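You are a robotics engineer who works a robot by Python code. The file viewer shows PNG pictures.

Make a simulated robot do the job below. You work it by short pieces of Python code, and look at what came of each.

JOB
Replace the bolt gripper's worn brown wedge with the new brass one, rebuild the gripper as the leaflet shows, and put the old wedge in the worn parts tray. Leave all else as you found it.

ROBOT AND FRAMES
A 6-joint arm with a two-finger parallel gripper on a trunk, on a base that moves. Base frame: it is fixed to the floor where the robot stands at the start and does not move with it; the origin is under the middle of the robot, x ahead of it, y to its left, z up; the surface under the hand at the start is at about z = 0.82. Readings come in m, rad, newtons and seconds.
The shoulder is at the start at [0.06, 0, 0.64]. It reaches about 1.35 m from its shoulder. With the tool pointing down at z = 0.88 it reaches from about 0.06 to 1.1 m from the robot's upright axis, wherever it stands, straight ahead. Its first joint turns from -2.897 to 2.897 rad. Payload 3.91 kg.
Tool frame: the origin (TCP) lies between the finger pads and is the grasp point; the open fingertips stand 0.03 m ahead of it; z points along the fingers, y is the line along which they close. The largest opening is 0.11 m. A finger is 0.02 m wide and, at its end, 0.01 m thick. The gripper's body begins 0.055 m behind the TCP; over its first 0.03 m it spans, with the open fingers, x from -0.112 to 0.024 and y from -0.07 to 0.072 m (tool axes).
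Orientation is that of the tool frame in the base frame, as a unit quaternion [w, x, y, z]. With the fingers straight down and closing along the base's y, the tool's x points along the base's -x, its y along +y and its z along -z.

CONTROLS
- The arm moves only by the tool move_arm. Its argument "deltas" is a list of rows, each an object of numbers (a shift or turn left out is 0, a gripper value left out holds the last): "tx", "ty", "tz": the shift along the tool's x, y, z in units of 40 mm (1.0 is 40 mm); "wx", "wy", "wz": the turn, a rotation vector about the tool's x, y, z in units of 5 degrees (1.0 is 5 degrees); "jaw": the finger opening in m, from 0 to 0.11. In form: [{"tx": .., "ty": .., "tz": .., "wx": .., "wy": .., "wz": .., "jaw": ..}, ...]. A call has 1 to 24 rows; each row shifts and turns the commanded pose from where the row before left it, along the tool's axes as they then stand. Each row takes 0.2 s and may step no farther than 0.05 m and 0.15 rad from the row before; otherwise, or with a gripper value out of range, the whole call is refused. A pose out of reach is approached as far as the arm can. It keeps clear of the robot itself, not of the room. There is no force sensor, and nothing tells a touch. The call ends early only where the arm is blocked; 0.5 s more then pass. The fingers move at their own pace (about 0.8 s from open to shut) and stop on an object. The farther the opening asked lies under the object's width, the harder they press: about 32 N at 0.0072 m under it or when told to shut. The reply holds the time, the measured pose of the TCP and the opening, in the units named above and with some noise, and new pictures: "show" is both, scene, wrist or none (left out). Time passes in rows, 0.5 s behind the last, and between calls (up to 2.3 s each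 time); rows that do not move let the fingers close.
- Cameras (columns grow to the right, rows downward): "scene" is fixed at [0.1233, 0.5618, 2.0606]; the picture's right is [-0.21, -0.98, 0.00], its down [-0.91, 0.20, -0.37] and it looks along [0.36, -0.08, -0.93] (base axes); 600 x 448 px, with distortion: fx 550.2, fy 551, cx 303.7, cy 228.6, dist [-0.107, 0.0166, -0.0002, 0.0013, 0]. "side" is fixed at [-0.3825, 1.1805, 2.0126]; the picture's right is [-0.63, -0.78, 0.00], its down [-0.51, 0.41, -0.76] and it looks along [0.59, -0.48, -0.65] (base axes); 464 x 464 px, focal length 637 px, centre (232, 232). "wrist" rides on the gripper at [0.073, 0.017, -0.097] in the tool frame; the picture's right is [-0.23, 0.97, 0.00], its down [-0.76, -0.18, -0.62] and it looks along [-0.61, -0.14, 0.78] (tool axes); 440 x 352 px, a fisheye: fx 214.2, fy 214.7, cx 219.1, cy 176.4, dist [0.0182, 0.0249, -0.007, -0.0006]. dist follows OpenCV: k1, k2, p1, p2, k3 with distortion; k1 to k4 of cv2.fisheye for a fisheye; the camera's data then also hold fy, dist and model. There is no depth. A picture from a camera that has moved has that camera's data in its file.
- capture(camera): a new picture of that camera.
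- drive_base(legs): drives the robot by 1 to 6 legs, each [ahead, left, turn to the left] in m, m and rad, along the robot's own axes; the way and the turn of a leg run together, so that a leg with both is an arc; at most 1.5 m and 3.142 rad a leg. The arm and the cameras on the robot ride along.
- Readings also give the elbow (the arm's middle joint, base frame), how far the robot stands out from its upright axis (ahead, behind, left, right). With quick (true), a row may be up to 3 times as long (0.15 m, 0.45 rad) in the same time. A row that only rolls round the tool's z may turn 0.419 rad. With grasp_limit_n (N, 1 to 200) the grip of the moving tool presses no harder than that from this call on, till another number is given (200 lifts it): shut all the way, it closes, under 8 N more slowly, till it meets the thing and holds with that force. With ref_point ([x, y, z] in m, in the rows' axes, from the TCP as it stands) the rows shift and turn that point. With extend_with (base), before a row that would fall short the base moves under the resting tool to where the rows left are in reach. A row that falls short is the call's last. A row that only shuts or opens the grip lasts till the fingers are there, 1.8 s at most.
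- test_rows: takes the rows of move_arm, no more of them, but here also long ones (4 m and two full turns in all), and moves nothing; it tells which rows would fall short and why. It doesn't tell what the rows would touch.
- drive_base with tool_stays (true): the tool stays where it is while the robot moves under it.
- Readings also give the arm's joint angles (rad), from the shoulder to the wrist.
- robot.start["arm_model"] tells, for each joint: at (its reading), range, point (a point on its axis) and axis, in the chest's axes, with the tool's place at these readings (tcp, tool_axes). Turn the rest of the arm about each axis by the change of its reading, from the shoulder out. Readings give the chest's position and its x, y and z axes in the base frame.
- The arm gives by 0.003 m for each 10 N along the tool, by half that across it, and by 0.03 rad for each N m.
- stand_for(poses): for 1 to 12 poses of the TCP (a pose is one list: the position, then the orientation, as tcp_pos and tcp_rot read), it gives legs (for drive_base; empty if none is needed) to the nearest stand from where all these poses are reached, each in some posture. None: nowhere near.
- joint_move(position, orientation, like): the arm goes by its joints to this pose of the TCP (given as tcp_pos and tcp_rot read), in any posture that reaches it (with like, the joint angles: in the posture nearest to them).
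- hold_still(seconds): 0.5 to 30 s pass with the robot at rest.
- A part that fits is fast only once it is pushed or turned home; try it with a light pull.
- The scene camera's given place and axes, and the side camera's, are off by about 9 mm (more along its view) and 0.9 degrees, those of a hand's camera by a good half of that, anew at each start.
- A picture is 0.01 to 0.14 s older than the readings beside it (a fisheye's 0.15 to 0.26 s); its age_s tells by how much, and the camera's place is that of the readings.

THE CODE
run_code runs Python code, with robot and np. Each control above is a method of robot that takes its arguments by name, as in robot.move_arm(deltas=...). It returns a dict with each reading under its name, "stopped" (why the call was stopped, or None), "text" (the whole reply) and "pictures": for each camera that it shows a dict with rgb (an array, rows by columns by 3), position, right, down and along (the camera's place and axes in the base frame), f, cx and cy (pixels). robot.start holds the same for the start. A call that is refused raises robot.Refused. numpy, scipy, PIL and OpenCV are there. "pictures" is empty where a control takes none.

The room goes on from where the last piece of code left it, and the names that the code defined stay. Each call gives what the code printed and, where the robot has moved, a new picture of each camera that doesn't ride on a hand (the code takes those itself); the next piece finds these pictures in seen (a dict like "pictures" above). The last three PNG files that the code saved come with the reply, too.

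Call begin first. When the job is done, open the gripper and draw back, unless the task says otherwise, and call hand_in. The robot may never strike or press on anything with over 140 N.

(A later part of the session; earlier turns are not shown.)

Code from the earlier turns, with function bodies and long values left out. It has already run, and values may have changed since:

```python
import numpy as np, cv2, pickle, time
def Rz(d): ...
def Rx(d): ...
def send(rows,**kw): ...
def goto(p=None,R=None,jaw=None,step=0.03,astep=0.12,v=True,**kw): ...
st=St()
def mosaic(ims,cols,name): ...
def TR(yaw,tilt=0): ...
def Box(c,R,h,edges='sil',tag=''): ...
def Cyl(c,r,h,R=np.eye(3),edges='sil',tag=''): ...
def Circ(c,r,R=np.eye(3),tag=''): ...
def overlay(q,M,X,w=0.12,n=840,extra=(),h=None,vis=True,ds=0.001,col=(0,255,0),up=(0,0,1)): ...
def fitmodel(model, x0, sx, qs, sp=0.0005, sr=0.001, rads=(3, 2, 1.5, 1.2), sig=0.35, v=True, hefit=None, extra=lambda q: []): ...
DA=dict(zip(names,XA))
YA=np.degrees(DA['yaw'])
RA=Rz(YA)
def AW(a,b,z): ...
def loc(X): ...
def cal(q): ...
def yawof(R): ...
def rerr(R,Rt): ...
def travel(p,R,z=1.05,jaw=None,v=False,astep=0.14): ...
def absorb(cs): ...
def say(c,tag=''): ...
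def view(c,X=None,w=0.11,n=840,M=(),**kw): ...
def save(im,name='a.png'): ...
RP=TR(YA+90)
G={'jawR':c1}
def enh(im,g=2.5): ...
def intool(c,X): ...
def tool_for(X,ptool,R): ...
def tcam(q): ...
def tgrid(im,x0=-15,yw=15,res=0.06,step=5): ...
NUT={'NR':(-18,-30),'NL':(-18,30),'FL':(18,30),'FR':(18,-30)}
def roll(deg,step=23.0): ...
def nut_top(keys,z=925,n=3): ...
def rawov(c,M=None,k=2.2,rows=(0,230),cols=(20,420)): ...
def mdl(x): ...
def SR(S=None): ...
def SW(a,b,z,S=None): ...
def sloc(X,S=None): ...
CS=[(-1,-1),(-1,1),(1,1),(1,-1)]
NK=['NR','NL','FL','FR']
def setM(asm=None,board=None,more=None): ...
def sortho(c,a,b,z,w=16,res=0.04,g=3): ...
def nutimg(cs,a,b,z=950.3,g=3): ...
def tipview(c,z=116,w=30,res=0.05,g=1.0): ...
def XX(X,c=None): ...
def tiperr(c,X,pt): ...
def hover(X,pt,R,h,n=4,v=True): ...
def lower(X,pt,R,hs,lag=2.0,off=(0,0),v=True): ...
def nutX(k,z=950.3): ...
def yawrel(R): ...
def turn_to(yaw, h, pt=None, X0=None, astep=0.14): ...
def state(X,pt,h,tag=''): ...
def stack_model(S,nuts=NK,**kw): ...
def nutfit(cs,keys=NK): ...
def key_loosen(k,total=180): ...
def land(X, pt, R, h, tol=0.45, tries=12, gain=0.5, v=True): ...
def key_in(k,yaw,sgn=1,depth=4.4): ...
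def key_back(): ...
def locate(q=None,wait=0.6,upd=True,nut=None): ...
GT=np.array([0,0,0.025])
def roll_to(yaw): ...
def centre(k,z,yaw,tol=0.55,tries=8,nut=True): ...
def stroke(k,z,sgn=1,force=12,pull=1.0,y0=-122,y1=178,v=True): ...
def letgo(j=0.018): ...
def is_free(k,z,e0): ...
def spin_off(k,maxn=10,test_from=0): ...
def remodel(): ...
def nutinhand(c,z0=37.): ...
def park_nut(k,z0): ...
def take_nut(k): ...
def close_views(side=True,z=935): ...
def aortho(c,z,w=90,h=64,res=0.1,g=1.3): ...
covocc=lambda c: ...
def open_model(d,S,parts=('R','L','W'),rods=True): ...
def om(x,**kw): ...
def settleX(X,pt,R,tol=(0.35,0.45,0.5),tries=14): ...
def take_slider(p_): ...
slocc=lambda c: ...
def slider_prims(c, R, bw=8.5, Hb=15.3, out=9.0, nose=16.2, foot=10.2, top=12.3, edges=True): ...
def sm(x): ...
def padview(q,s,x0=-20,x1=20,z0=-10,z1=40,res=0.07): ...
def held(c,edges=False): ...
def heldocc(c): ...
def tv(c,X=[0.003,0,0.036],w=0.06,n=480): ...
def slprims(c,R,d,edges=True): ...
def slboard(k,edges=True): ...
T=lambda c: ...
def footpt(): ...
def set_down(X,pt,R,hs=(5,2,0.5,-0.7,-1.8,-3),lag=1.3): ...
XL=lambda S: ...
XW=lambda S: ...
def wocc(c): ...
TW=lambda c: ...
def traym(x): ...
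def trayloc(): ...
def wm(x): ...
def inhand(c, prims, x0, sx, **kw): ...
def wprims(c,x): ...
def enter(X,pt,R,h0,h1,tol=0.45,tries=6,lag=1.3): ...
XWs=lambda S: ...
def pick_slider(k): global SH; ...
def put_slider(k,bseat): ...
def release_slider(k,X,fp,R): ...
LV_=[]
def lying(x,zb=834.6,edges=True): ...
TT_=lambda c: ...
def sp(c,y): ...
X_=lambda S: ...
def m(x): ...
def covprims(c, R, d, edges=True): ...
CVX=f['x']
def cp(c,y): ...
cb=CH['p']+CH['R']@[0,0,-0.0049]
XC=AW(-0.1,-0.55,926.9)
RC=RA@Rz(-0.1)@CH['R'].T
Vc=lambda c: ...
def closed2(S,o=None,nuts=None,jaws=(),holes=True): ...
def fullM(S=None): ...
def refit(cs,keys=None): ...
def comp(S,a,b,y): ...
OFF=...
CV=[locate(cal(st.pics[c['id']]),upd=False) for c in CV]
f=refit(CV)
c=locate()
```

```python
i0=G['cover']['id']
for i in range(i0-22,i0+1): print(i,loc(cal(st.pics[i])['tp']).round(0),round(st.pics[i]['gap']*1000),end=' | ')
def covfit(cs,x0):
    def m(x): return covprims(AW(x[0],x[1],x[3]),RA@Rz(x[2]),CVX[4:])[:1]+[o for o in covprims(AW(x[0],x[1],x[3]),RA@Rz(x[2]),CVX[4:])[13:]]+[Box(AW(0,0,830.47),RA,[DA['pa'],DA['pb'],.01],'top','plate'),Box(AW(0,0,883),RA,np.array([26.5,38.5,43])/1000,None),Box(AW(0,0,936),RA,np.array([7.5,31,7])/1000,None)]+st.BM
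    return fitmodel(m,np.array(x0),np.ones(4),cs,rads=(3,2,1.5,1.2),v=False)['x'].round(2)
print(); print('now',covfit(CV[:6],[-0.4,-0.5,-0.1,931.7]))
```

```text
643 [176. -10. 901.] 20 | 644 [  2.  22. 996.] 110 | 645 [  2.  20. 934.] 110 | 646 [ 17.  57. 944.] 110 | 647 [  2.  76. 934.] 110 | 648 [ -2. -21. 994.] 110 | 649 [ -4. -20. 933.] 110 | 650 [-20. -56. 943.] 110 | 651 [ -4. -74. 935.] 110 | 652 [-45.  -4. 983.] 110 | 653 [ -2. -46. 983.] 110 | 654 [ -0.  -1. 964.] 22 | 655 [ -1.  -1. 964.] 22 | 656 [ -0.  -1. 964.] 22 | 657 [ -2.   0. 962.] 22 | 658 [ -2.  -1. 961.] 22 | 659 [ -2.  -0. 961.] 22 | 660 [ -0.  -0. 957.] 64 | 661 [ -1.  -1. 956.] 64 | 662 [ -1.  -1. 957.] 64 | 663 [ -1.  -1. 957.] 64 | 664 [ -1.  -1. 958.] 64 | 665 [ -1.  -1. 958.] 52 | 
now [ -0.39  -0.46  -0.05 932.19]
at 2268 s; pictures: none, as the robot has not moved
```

```python
old=[cal(st.pics[i]) for i in (645,646,647,649,650,651)]
print('then',covfit(old,[-0.4,-0.5,-0.5,931.7]))
print('then side',covfit(old+[cal(st.pics[i]) for i in (652,653)],[-0.4,-0.5,-0.5,931.7]),'now side',covfit(CV,[-0.4,-0.5,-0.1,931.7]))
mosaic([enh(view(cal(st.pics[i]),X=AW(0,0,925),w=0.1,n=700),1.2) for i in (652,CV[6]['id'],653,CV[7]['id'])],2,'a.png')
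```

```text
then [ -0.5   -1.21  -0.51 932.06]
then side [ -0.47  -1.18  -0.53 932.04] now side [ -0.37  -0.44  -0.04 932.18]
at 2268 s; pictures: a.png
```

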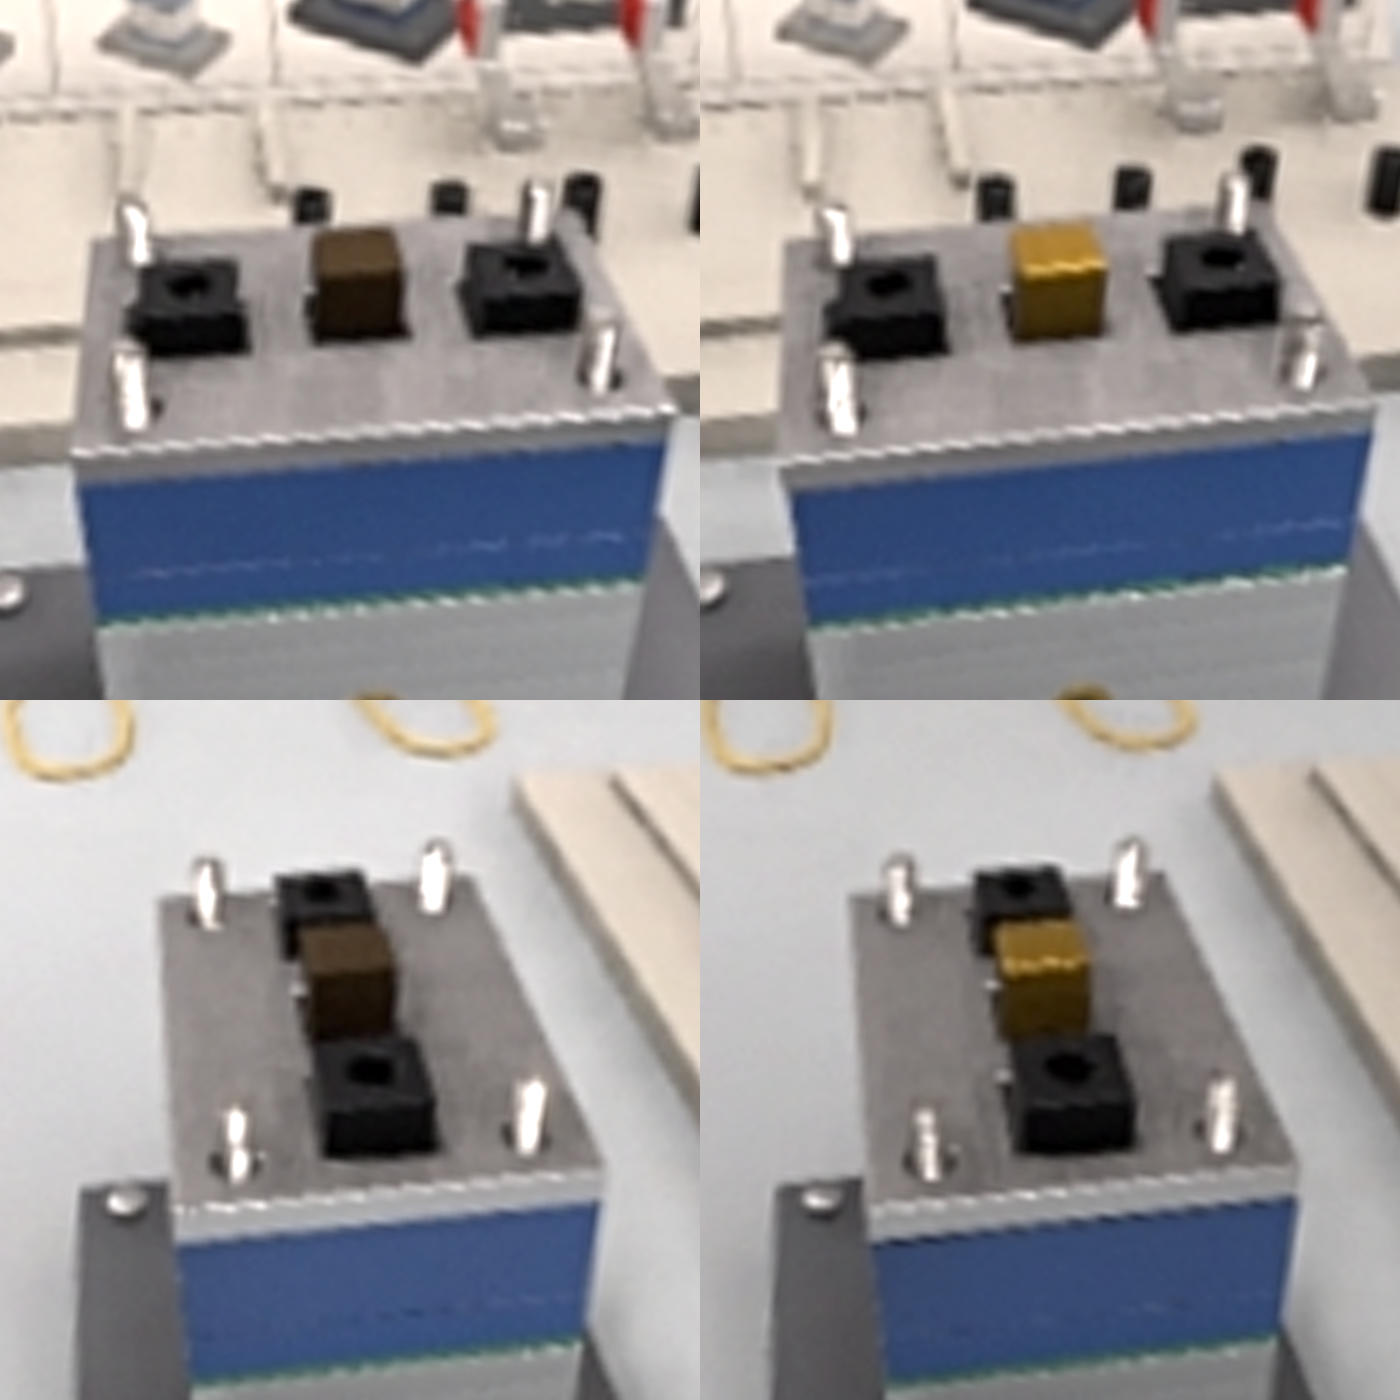

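```python
print(GT, NUT)
nutocc=lambda c:[Cyl(c['tp']+c['tR']@[0,0,0.040],0.0065,0.025,edges=None)]
def get_nut(k):
    a,b=st.stand.pop(k); remodel(); st.extra=lambda c:[]; base=fullM()
    nm=lambda x:[Cyl(AW(x[0],x[1],834.6),0.00572,0.019,edges='all')]
    X=AW(a,b,834.6); pt=np.array([0,0.0003,0.038])
    travel(tool_for(X,pt,RP)+[0,0,0.02],RP,z=1.01,jaw=0.02); send([{'jaw':0.02}]); c=locate(); absorb([c])
    f=fitmodel(lambda x:nm(x)+base,np.array([a,b]),np.array([1.,1]),[c],v=False,rads=(4,3,2,1.5,1.2)); print('stand',np.round([a,b],2),f['x'].round(2))
    X=AW(*f['x'],834.6); m0=list(st.more); setM(more=m0+nm(f['x']))
    c=hover(X,pt,RP,13,2,v=False); c,ok=lower(X,pt,RP,[6,2],lag=2,v=False); assert ok; c=settleX(X,pt,RP,tol=(0.45,0.55,0.6))
    send([{'jaw':0.0}],grasp_limit_n=12); c=locate(); z0=intool(c,X)[2]*1000; setM(more=m0); st.extra=nutocc
    goto(st.p+[0,0,0.003],v=False,step=0.002); goto(st.p+[0,0,0.007],v=False,step=0.004); c=locate(); assert c['gap']>0.0105
    x,s,n,m,t=nutinhand(c,z0); print('in hand',x.round(2),s.round(2),n,'z0 %.2f gap %.1f'%(z0,c['gap']*1000))
    return np.array([x[0],0.3,z0])/1000,c
def over_stud(k,pt):
    R=TR(YA+178); X=nutX(k,934.5)
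    goto(AW(125,loc(st.p)[1],895),RP,v=False,step=0.012); goto(AW(110,loc(st.p)[1]*0.6,1000),RP,v=False,step=0.014); assert st.last['finger_gap']>0.0105
    goto(np.r_[tool_for(XX(X),pt,R)[:2],1.0],R,v=False,step=0.014); assert st.last['finger_gap']>0.0105
    c=locate(); absorb([c]); c=hover(X,pt,R,11,2); return X,R,c
k='NR'; pt,c=get_nut(k); ims=[TT_(c)]
X,R,c=over_stud(k,pt); c,e=land(X,pt,R,8,tol=0.45); ims.append(TT_(c)); mosaic(ims,2,'a.png')
```

```text
[0.    0.    0.025] {'NR': (-18, -30), 'NL': (-18, 30), 'FL': (18, 30), 'FR': (18, -30)}
stand [ 174.98 -129.49] [ 174.72 -129.02]
settle(2) [0.27 0.5  0.3 ] rot [ 0.17  0.07 -0.13] S [-0.26 -0.23 -0.38]
in hand [ 0.3   0.09 37.94 -0.07] [0.35 0.15 0.67 1.21] 26 z0 37.50 gap 11.5
hover mean [ 0.85 -0.3  -0.5 ] sd [0.21 0.07 0.05] rot [-0.23 -0.03  0.2 ] 660 [0.15 0.15 0.15] S [-0.48 -0.14 -0.84]
land(1) [0.02 0.37 1.1 ]
at 2296 s; pictures: scene, side, a.png
```

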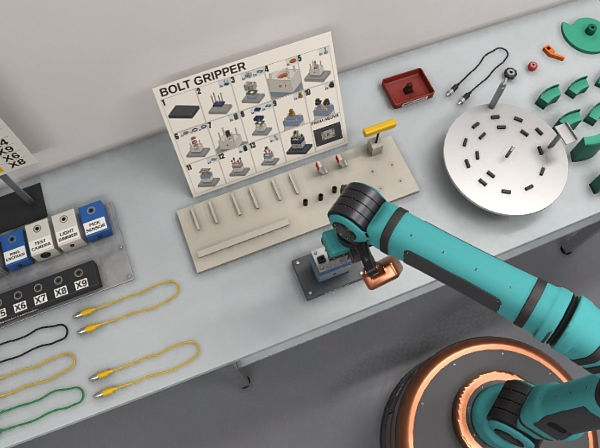

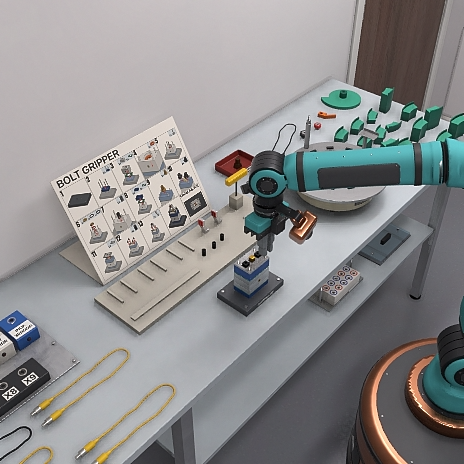

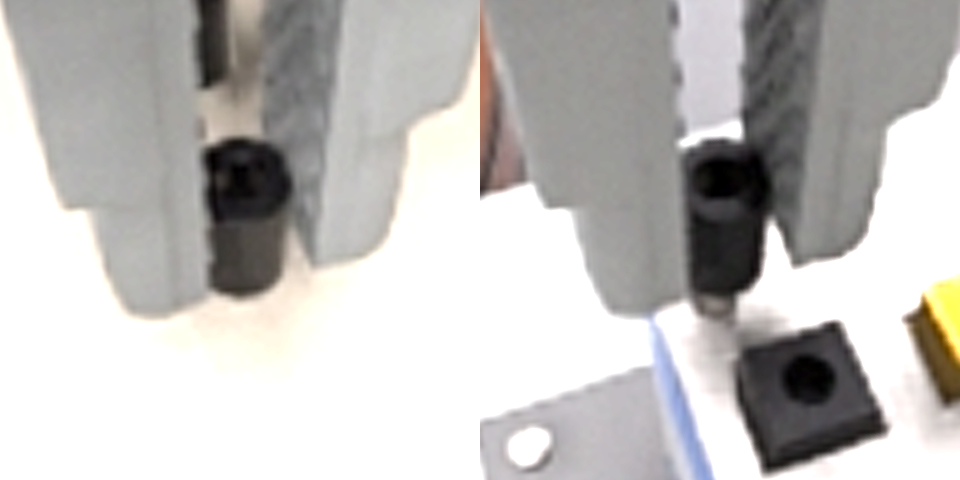

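```python
S0=np.array([0.13,-0.27,-0.42])
nh=[Cyl(c['tp']+c['tR']@pt,0.00572,0.019,edges='all')]
mosaic([overlay(c,closed2(c['S'])+nh,SW(-8,-18,935),w=0.07,n=800),overlay(c,closed2(S0)+nh,SW(-8,-18,935),w=0.07,n=800)],2,'a.png'); print(c['S'],c['fit'])
```

```text
[-0.327  -0.1386 -0.8886] (634, 0.22, array([0.11, 0.66, 1.49]), array([0.15, 0.15, 0.15]))
at 2296 s; pictures: a.png
```

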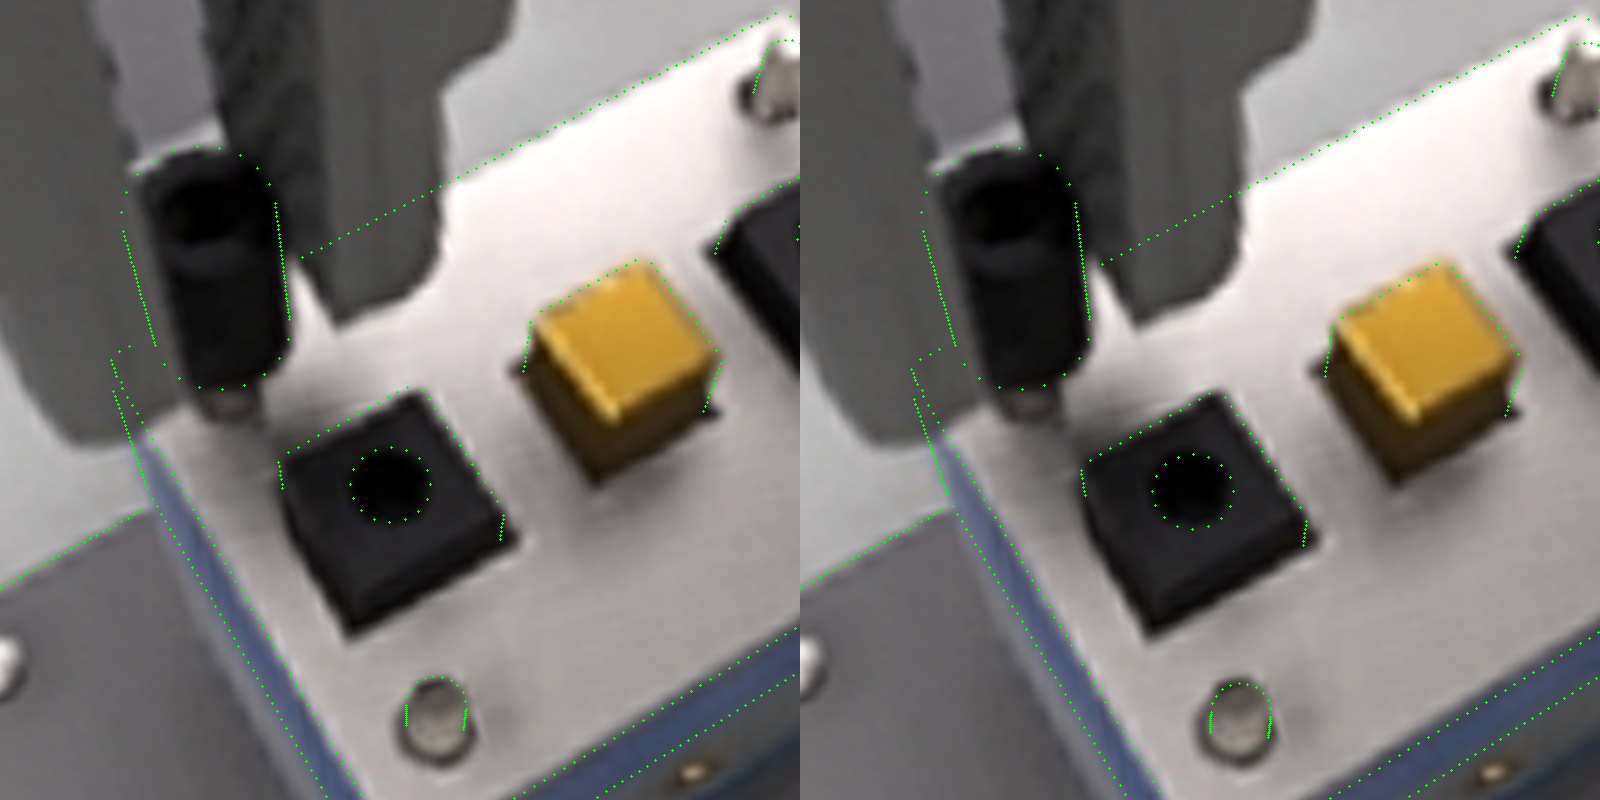

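```python
st.busy=[k]; remodel()
c,ok=lower(X,pt,R,[5.5,3.5,1.8,0.5,-0.8,-2.0],lag=1.9); print(ok); save(TT_(c),'a.png')
```

```text
h 5.5 tip [-0.06 -0.23  5.82] lag 0.3 rot [-0.16  0.05  0.18] gap 11.5 S [-0.38 -0.24 -0.96]
h 3.5 tip [-0.2  -0.03  3.38] lag -0.1 rot [-0.21  0.09  0.18] gap 11.5 S [-0.32 -0.2  -1.07]
h 1.8 tip [-0.13 -0.09  2.03] lag 0.2 rot [-0.28 -0.08  0.19] gap 11.5 S [-0.59 -0.1  -1.25]
h 0.5 tip [ 0.12 -0.41  0.55] lag 0.0 rot [-0.3  -0.01  0.15] gap 11.5 S [-0.62  0.23 -1.27]
h -0.8 tip [ 0.12 -0.49  0.38] lag 1.2 rot [-0.31 -0.03  0.15] gap 11.5 S [-0.57  0.45 -1.44]
h -2.0 tip [ 0.13 -0.52  0.32] lag 2.3 rot [-0.26 -0.08  0.16] gap 11.5 S [-0.54  0.44 -1.51]
False
at 2302 s; pictures: scene, side, a.png
```

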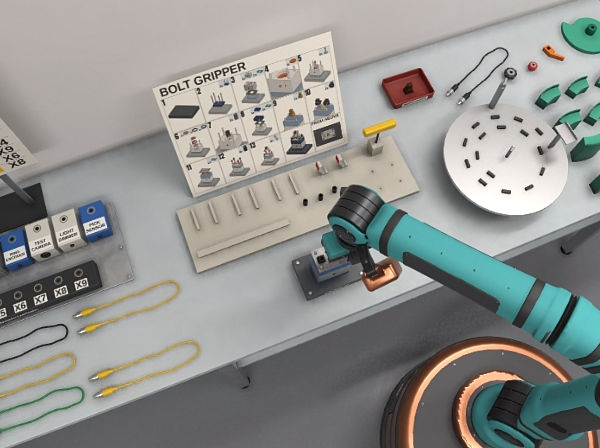

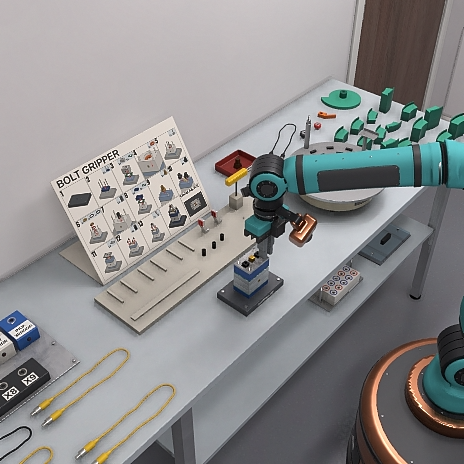

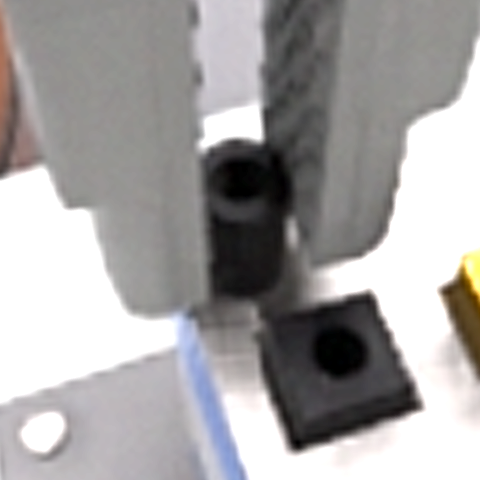

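```python
goto(st.p+[0,0,0.0007],v=False); c=locate(); e0=tiperr(c,X,pt); print(e0.round(2))
send(roll(-300)); c=locate(); e=tiperr(c,X,pt); print('after',e.round(2),c['S'].round(2),'gap',c['gap'],np.round(RA.T@rerr(c['tR'],st.R),2)); ims=[TT_(c)]
p0=st.p.copy()
for dz in (2.0,3.5):
    goto(p0+[0,0,dz/1000],v=False); c=locate(); print(dz,tiperr(c,X,pt).round(2))
goto(p0+[0,0,0.001],v=False); c=locate(); print(tiperr(c,X,pt).round(2)); ims.append(TT_(c)); mosaic(ims,2,'a.png')
```

```text
[ 0.12 -0.53  0.35]
after [-0.01 -0.55 -0.74] [-0.34  0.61 -1.33] gap 0.0115 [-0.07 -0.02  0.43]
2.0 [ 0.03 -0.52 -0.55]
3.5 [ 0.16 -0.17  0.18]
[ 0.02 -0.49 -0.43]
at 2311 s; pictures: scene, side, a.png
```

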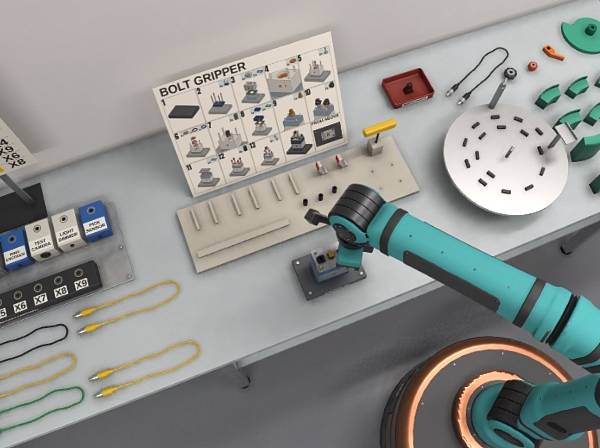

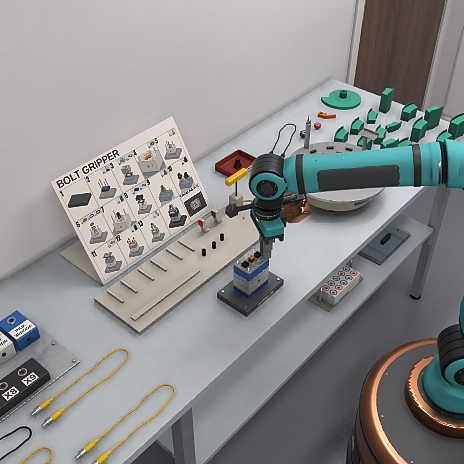

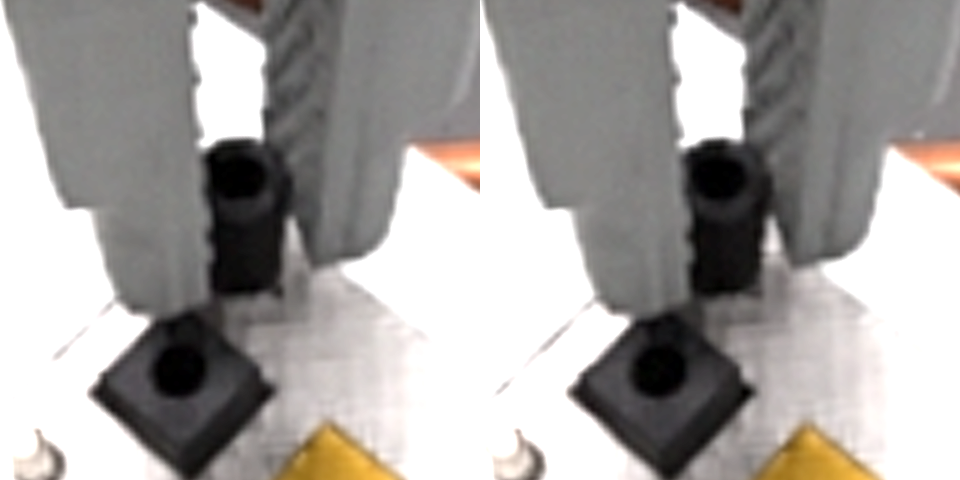

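```python
def run_down(k,n):
    for i in range(n):
        c,e=stroke(k,971,sgn=-1,pull=-0.6); letgo()
        st.nh[k]=max(0,st.nh[k]-0.67); remodel()
    c=locate(nut=k); print(k,'height %.2f'%st.nh[k]); return c
letgo(); st.on.append(k); st.busy=[]; st.nh[k]=2.6; st.extra=lambda c:[]; remodel()
c=run_down(k,5); save(TT_(c),'a.png')
```

```text
NR start [0.34 0.12 0.04] 3 nut h 1.89 gap 11.4 11.0 end [ 0.   -0.27 -1.22] rot [ 0.06 -0.1   0.25] S [-0.11  0.62 -1.22]
NR start [ 0.13 -0.09 -0.83] 1 nut h 1.16 gap 11.5 11.4 end [-0.1  -0.34 -1.61] rot [-0.07 -0.06  0.41] S [-0.02  0.57 -1.31]
NR start [0.23 0.09 0.86] 1 nut h 0.74 gap 11.4 11.3 end [ 0.29  0.42 -0.31] rot [0.09 0.15 0.03] S [-0.5   0.26 -1.27]
NR start [-0.46  0.19  0.46] 3 nut h -0.26 gap 11.0 11.0 end [ 0.24  0.59 -0.67] rot [ 0.01 -0.05  0.25] S [-0.76  0.36 -1.32]
NR start [ 0.22 -0.39 -0.57] 3 nut h 0.19 gap 11.7 11.0 end [ 0.5   0.61 -0.79] rot [-0.02 -0.16  0.45] S [ 0.24  0.31 -1.73]
NR height 1.26
at 2371 s; pictures: scene, side, a.png
```

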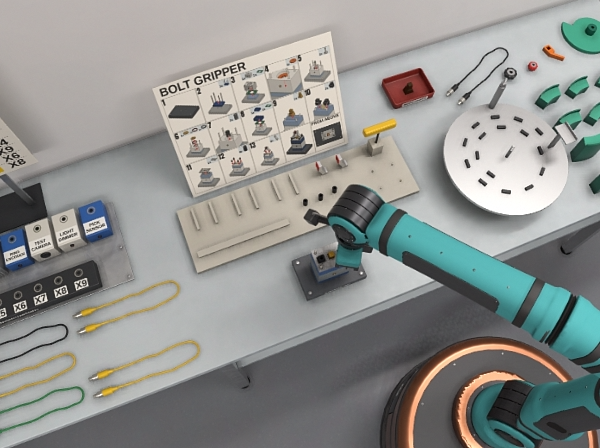

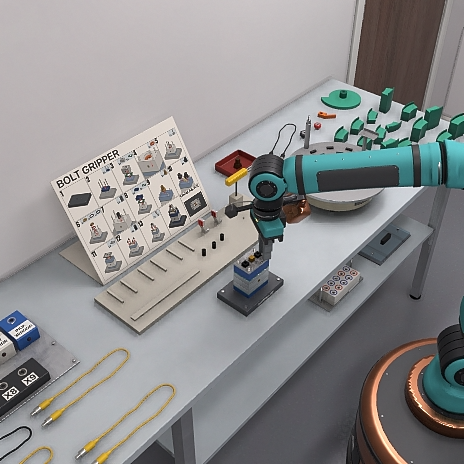

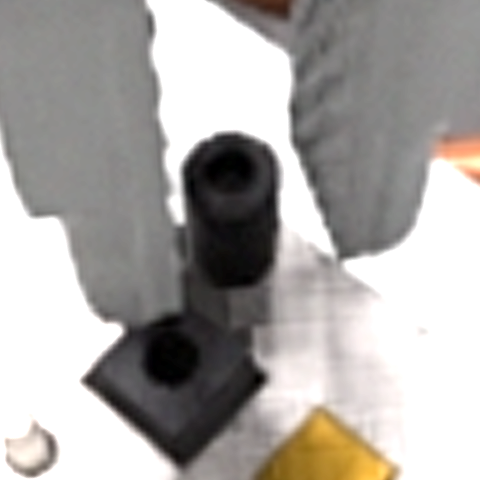

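```python
goto(st.p+[0,0,0.03],v=False,step=0.008); st.nh['NR']=0.2; remodel(); send([{'jaw':0.11}],grasp_limit_n=200)
CV=close_views(side=True); f=refit(CV)
print(nutfit(CV,['NR']))
mosaic([overlay(c,closed2(st.S),AW(0,0,930),w=0.1,n=700) for c in (f['cams'][0],f['cams'][6],f['cams'][7])]+[cv2.resize(nutimg([f['cams'][2]],-17.91,-29.89),(700,700))],2,'a.png')
```

```text
n 6980 mad px 0.15
[ 0.39 -0.16 -1.58] {'ca': -0.3, 'cb': 0.25, 'cy': 0.4, 'ba': -0.08, 'bb': -0.23, 'by': 1.09, 'cz': 931.96, 'Ra': 0.19, 'Rb': -22.97, 'La': -0.09, 'Lb': 22.73, 'Wa': -0.16, 'Wb': -0.1, 'bz': 938.69}
(array([ 0.28, -0.13, -1.6 ,  0.94]), array([0.03, 0.05, 0.03, 0.09]))
at 2411 s; pictures: scene, side, a.png
```

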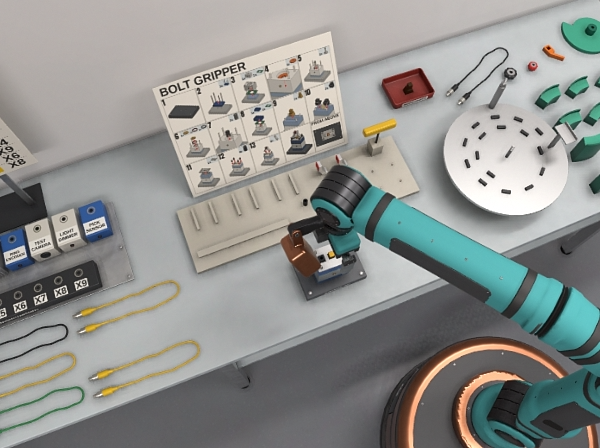

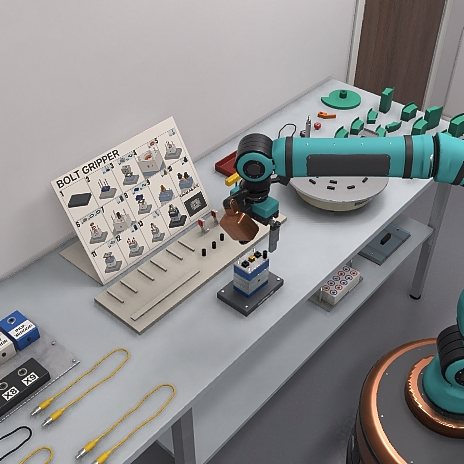

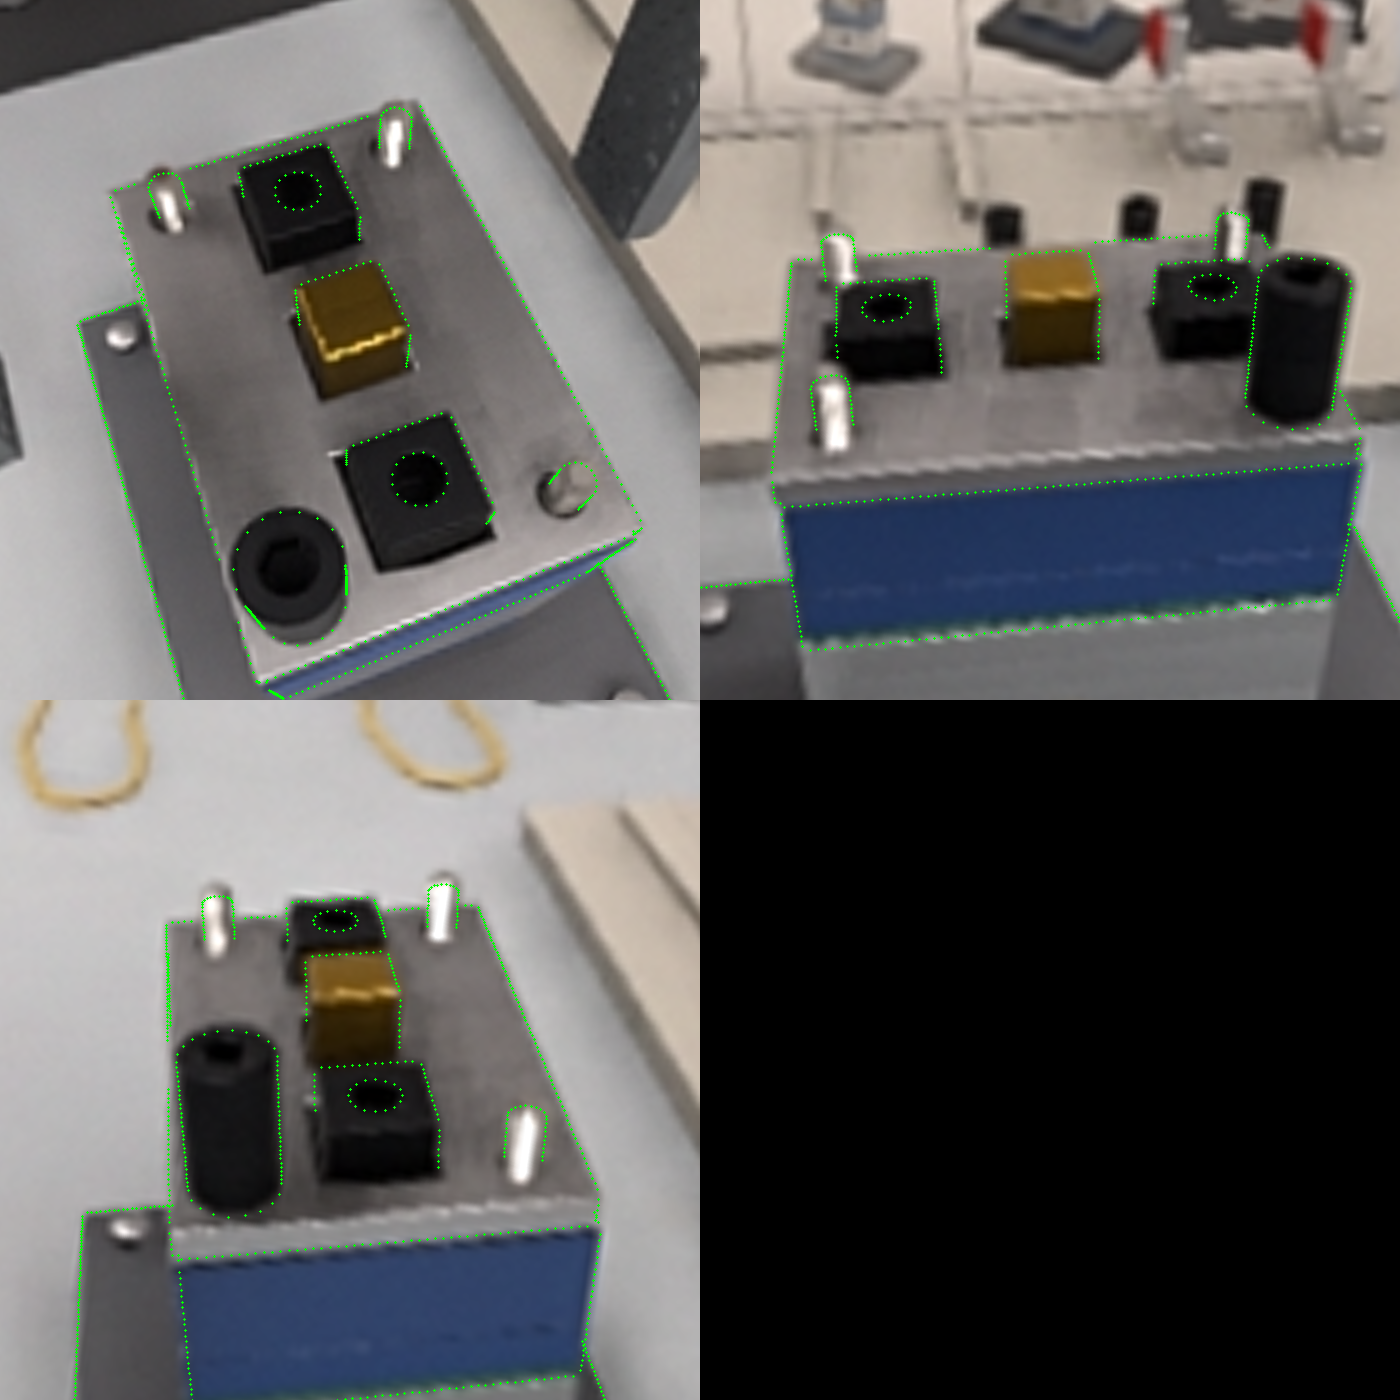

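```python
ik=G['key']['id']; print(ik, {k:G[k]['id'] for k in G})
for i in range(G['jawL_park']['id'],ik):
    q=cal(st.pics[i]); p=loc(q['tp'])
    if np.hypot(p[0],p[1])<120: print(i,p.round(0),round(yawrel(q['tR'])),round(q['gap']*1000),end=' | ')
NT=nut_top(['NR']); save(cv2.resize(nutimg(NT['NR'],-17.91,-29.89,z=950.8),(600,600)),'a.png')
```

```text
315 {'jawR': 190, 'jawR_park': 214, 'jawR_park2': 215, 'jawL': 236, 'jawL_park': 268, 'key': 315, 'nutNR': 516, 'nutFL': 558, 'nutNL': 600, 'nutFR': 642, 'cover': 665, 'cover_park': 675, 'slR': 707, 'slR2': 731, 'slTest': 768, 'slL': 785, 'slL_park': 802, 'wedge_only': 808, 'oldW': 821, 'oldW_up': 832, 'newW': 870, 'newW_up': 874, 'slR_pick': 918, 'slL_pick': 961, 'slL_tilt': 1001, 'slL_c': 1026, 'cover2': 1063}
270 [ -1.  12. 971.] 90 110 | 271 [  2.   9. 973.] 90 110 | 272 [  1.   7. 973.] 90 110 | 273 [ -2.  14. 971.] 90 110 | 274 [ 15.  -4. 973.] 0 110 | 275 [  9.  -1. 971.] 0 110 | 276 [ 14.  -2. 970.] 0 110 | 277 [ 11.   0. 970.] 0 110 | 278 [ -3. -12. 970.] -90 110 | 279 [ -0. -11. 970.] -90 110 | 280 [ -1. -14. 973.] -90 110 | 281 [  1. -10. 970.] -90 110 | 282 [-19. -31. 999.] -90 22 | 283 [-19. -30. 990.] -90 22 | 284 [-19. -29. 992.] -90 22 | 285 [-17. -28. 990.] -90 22 | 286 [-17. -30. 971.] -90 22 | 287 [-17. -30. 970.] -90 22 | 288 [-18. -30. 971.] -90 22 | 289 [-18. -31. 971.] -90 11 | 290 [-18. -31. 971.] -85 11 | 291 [-18. -30. 971.] -80 11 | 292 [-17. -31. 971.] -75 11 | 293 [-18. -30. 971.] -70 11 | 294 [-18. -29. 971.] -65 11 | 295 [-18. -29. 971.] -60 11 | 296 [-18. -30. 971.] -60 22 | 297 [  4.  29. 924.] 90 110 | 298 [  2.  31. 924.] 90 110 | 299 [  2.  32. 924.] 90 110 | 300 [  6.  91. 924.] 90 110 | 301 [  3.  93. 923.] 90 110 | 302 [  5.  93. 922.] 90 110 | 303 [ -1. -34. 923.] -90 110 | 304 [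 -3. -32. 926.] -90 110 | 305 [ -2. -33. 922.] -90 110 | 306 [  0. -90. 922.] -90 110 | 307 [ -2. -89. 922.] -90 110 | 308 [ -3. -90. 923.] -90 110 | def key_in(k,yaw,sgn=1,depth=4.4):
    X=nutX(k,950.3+st.nh[k]); R=TR(YA+yaw)
    if np.linalg.norm((st.p-XX(X))[:2])>0.006 or abs(yawrel(st.R)-yaw)>30: travel(tool_for(XX(X),KT,R)+[0,0,0.012],R,z=1.085)
    c=hover(X,KT,R,3,2); y=yaw
    for attempt in range(4):
        land(X,KT,st.R,1.3)
        c,ok=lower(X,KT,st.R,[-1.5],v=False); e=tiperr(c,X,KT); print('entry',e.round(2))
        if e[2]>-0.35: turn_to(y,3); continue
        turn_to(y,-3.3); c,e,r=state(X,KT,-3.3,'push')
        for i in range(14):
            if e[2]<-2.3 or e[2]>-0.3: break
            y+=5*sgn; turn_to(y,-3.3); c,e,r=state(X,KT,-3.3,'seek')
        if e[2]<-2.3: break
        turn_to(y,3)
    else: raise RuntimeError('key did not enter')
    turn_to(y,-depth); c,e,r=state(X,KT,-depth,'seated'); return X,y

at 2418 s; pictures: scene, side, a.png
```

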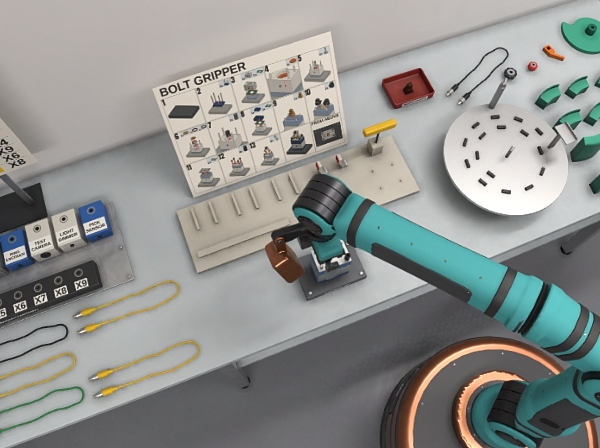

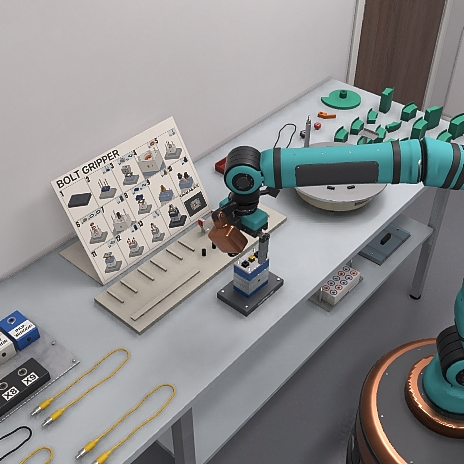

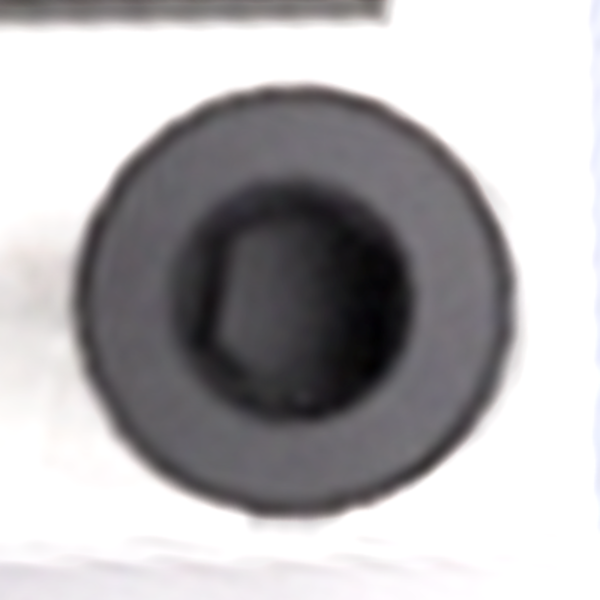

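```python
st.nh['NR']=0.7; remodel()
def put_nut(k):
    pt,c=get_nut(k); X,R,c=over_stud(k,pt); c,e=land(X,pt,R,8,tol=0.45); st.busy=[k]; remodel()
    for attempt in range(4):
        c,ok=lower(X,pt,R,[5.5,3,1,-1.2],lag=1.5); e=tiperr(c,X,pt)
        if e[2]<1.2: break
        goto(tool_for(st.X0,pt,R)+[0,0,0.009],R,v=False,step=0.003); c,e=land(X,pt,R,8,tol=0.4)
    else: raise RuntimeError('nut does not go on')
    if e[2]+1.2<0.9: goto(st.p-[0,0,0.001],v=False); c=locate(); e=tiperr(c,X,pt); print('push',e.round(2))
    send(roll(-300)); c=locate(); e1=tiperr(c,X,pt); print('after',e1.round(2),c['S'].round(2),'gap %.1f'%(c['gap']*1000)); im=TT_(c)
    p0=st.p.copy(); h0=(p0+st.R@pt-XX(X))[2]*1000
    goto(p0+[0,0,(e1[2]-h0+2.2)/1000],v=False); c=locate(); e2=tiperr(c,X,pt); print('pull 2.2 ->',e2.round(2))
    goto(p0+[0,0,(e1[2]-h0)/1000],v=False)
    if e2[2]-e1[2]>1.3: save(im,'a.png'); raise RuntimeError('not caught')
    letgo(); st.on.append(k); st.busy=[]; st.nh[k]=2.6; st.extra=lambda c:[]; remodel()
    c=run_down(k,5); st.nh[k]=0.7; remodel(); im2=TT_(c); goto(st.p+[0,0,0.03],v=False,step=0.008); mosaic([im,im2],2,'a.png')
put_nut('FL')
```

```text
stand [173.82 -88.47] [174.47 -88.49]
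Traceback (most recent call last):
  File "code154", line 17, in <module>
    put_nut('FL')
    ~~~~~~~^^^^^^
  File "code154", line 3, in put_nut
    pt,c=get_nut(k); X,R,c=over_stud(k,pt); c,e=land(X,pt,R,8,tol=0.45); st.busy=[k]; remodel()
         ~~~~~~~^^^
  File "code147", line 10, in get_nut
    c=hover(X,pt,RP,13,2,v=False); c,ok=lower(X,pt,RP,[6,2],lag=2,v=False); assert ok; c=settleX(X,pt,RP,tol=(0.45,0.55,0.6))
                                                                                   ^^
AssertionError
at 2426 s; pictures: scene, side
```

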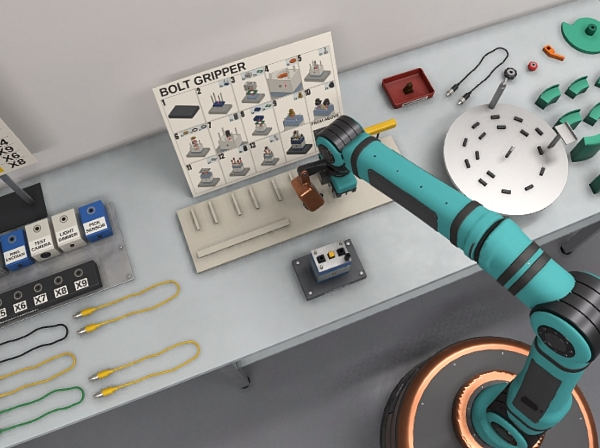

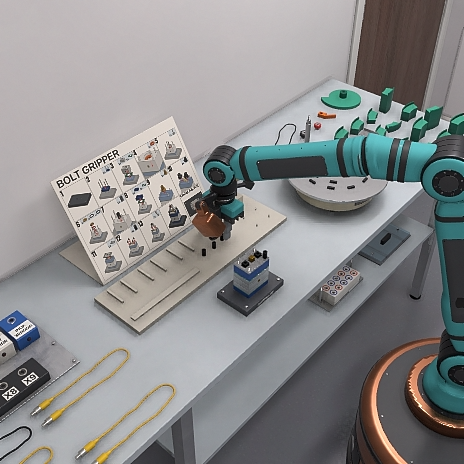

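```python
for i in range(len(st.pics)-4,len(st.pics)):
    c=locate(cal(st.pics[i])); print(i,loc(c['tp']),'cmd',loc(st.pics[i]['cmd'][0]),'read',loc(cal(st.pics[i])['tp']),c['fit'][:2],np.round(RA.T@rerr(c['tR'],RP),2))
c=locate(); say(c); mosaic([TT_(c),overlay(c,st.M,AW(175,-88,845),w=0.12,n=480)],2,'a.png'); print(len(st.more),[o.get('tag') for o in st.more])
```

```text
1153 [174.59 -91.68 893.8 ] cmd [174.12 -88.47 892.6 ] read [174.64 -91.02 893.27] (162, 0.08) [ 0.03 -0.21 -0.07]
1154 [175.09 -88.52 885.06] cmd [174.77 -88.49 885.6 ] read [175.26 -88.31 885.05] (134, 0.09) [-0.01 -0.23  0.01]
1155 [174.61 -87.97 885.03] cmd [174.77 -88.49 885.6 ] read [174.46 -87.62 884.8 ] (131, 0.08) [-0.02 -0.23  0.  ]
1156 [174.8  -88.24 884.31] cmd [174.77 -88.49 878.6 ] read [174.55 -87.96 883.55] (129, 0.07) [-0.05 -0.7  -0.04]
 tcp [174.82 -88.19 884.29] cmd [174.77 -88.49 878.6 ] rot [-0.06 -0.71 -0.03] yaw 89.97 gap 20.7 (127, 0.07)
7 ['', '', '', '', '', '', '']
at 2427 s; pictures: scene, side, a.png
```

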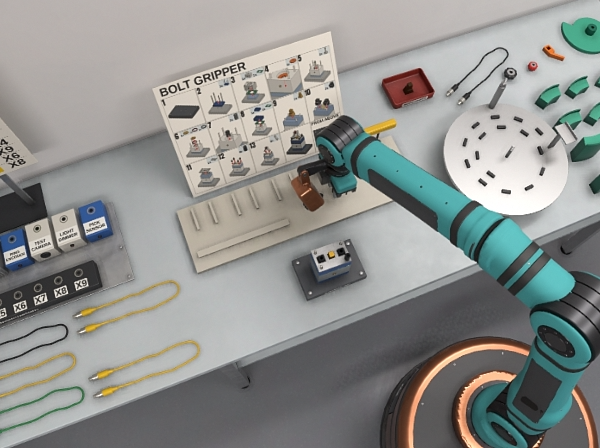

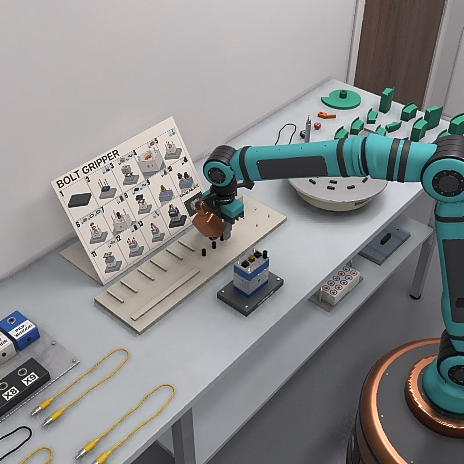

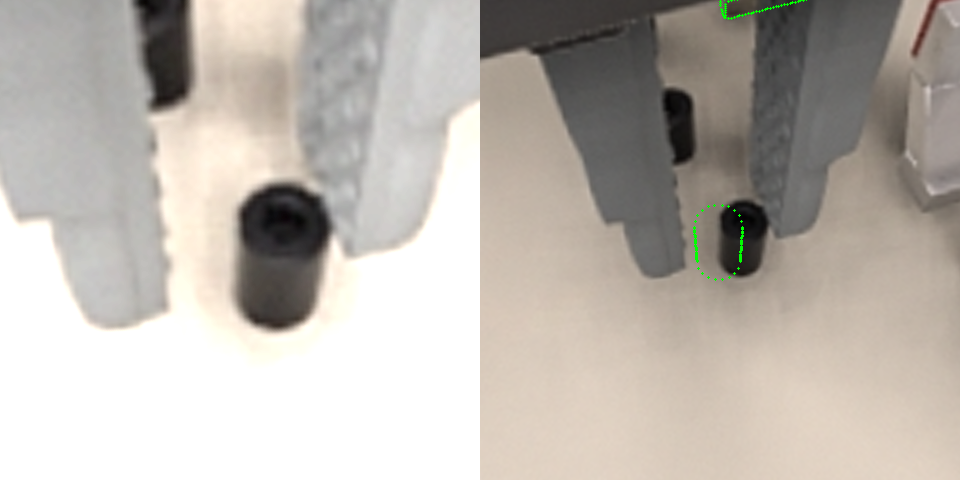

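```python
goto(st.p+[0,0,0.006],v=False,step=0.002); goto(st.p+[0,0,0.012],v=False,step=0.004); remodel(); send([{'jaw':0.05}]); c=locate(); say(c)
def ov(i):
    q=locate(cal(st.pics[i]),upd=False); return overlay(q,[Cyl(AW(a,b,834.6),0.00572,0.019,edges='all') for a,b in ((174.98,-129.49),(173.82,-88.47),(174.15,-50.48),(174.88,-9.45))],AW(175,-70,845),w=0.16,n=600)
ids=[G['nutFR']['id']+1,G['slR_pick']['id'],G['slL_pick']['id'],LV_[0]['id'],G['cover2']['id'],c['id']]
mosaic([ov(i) for i in ids],3,'a.png')
```

```text
tcp [173.23 -89.13 896.69] cmd [174.77 -88.49 896.6 ] rot [-0.   -0.19 -0.01] yaw 89.99 gap 50.3 (146, 0.08)
at 2430 s; pictures: scene, side, a.png
```

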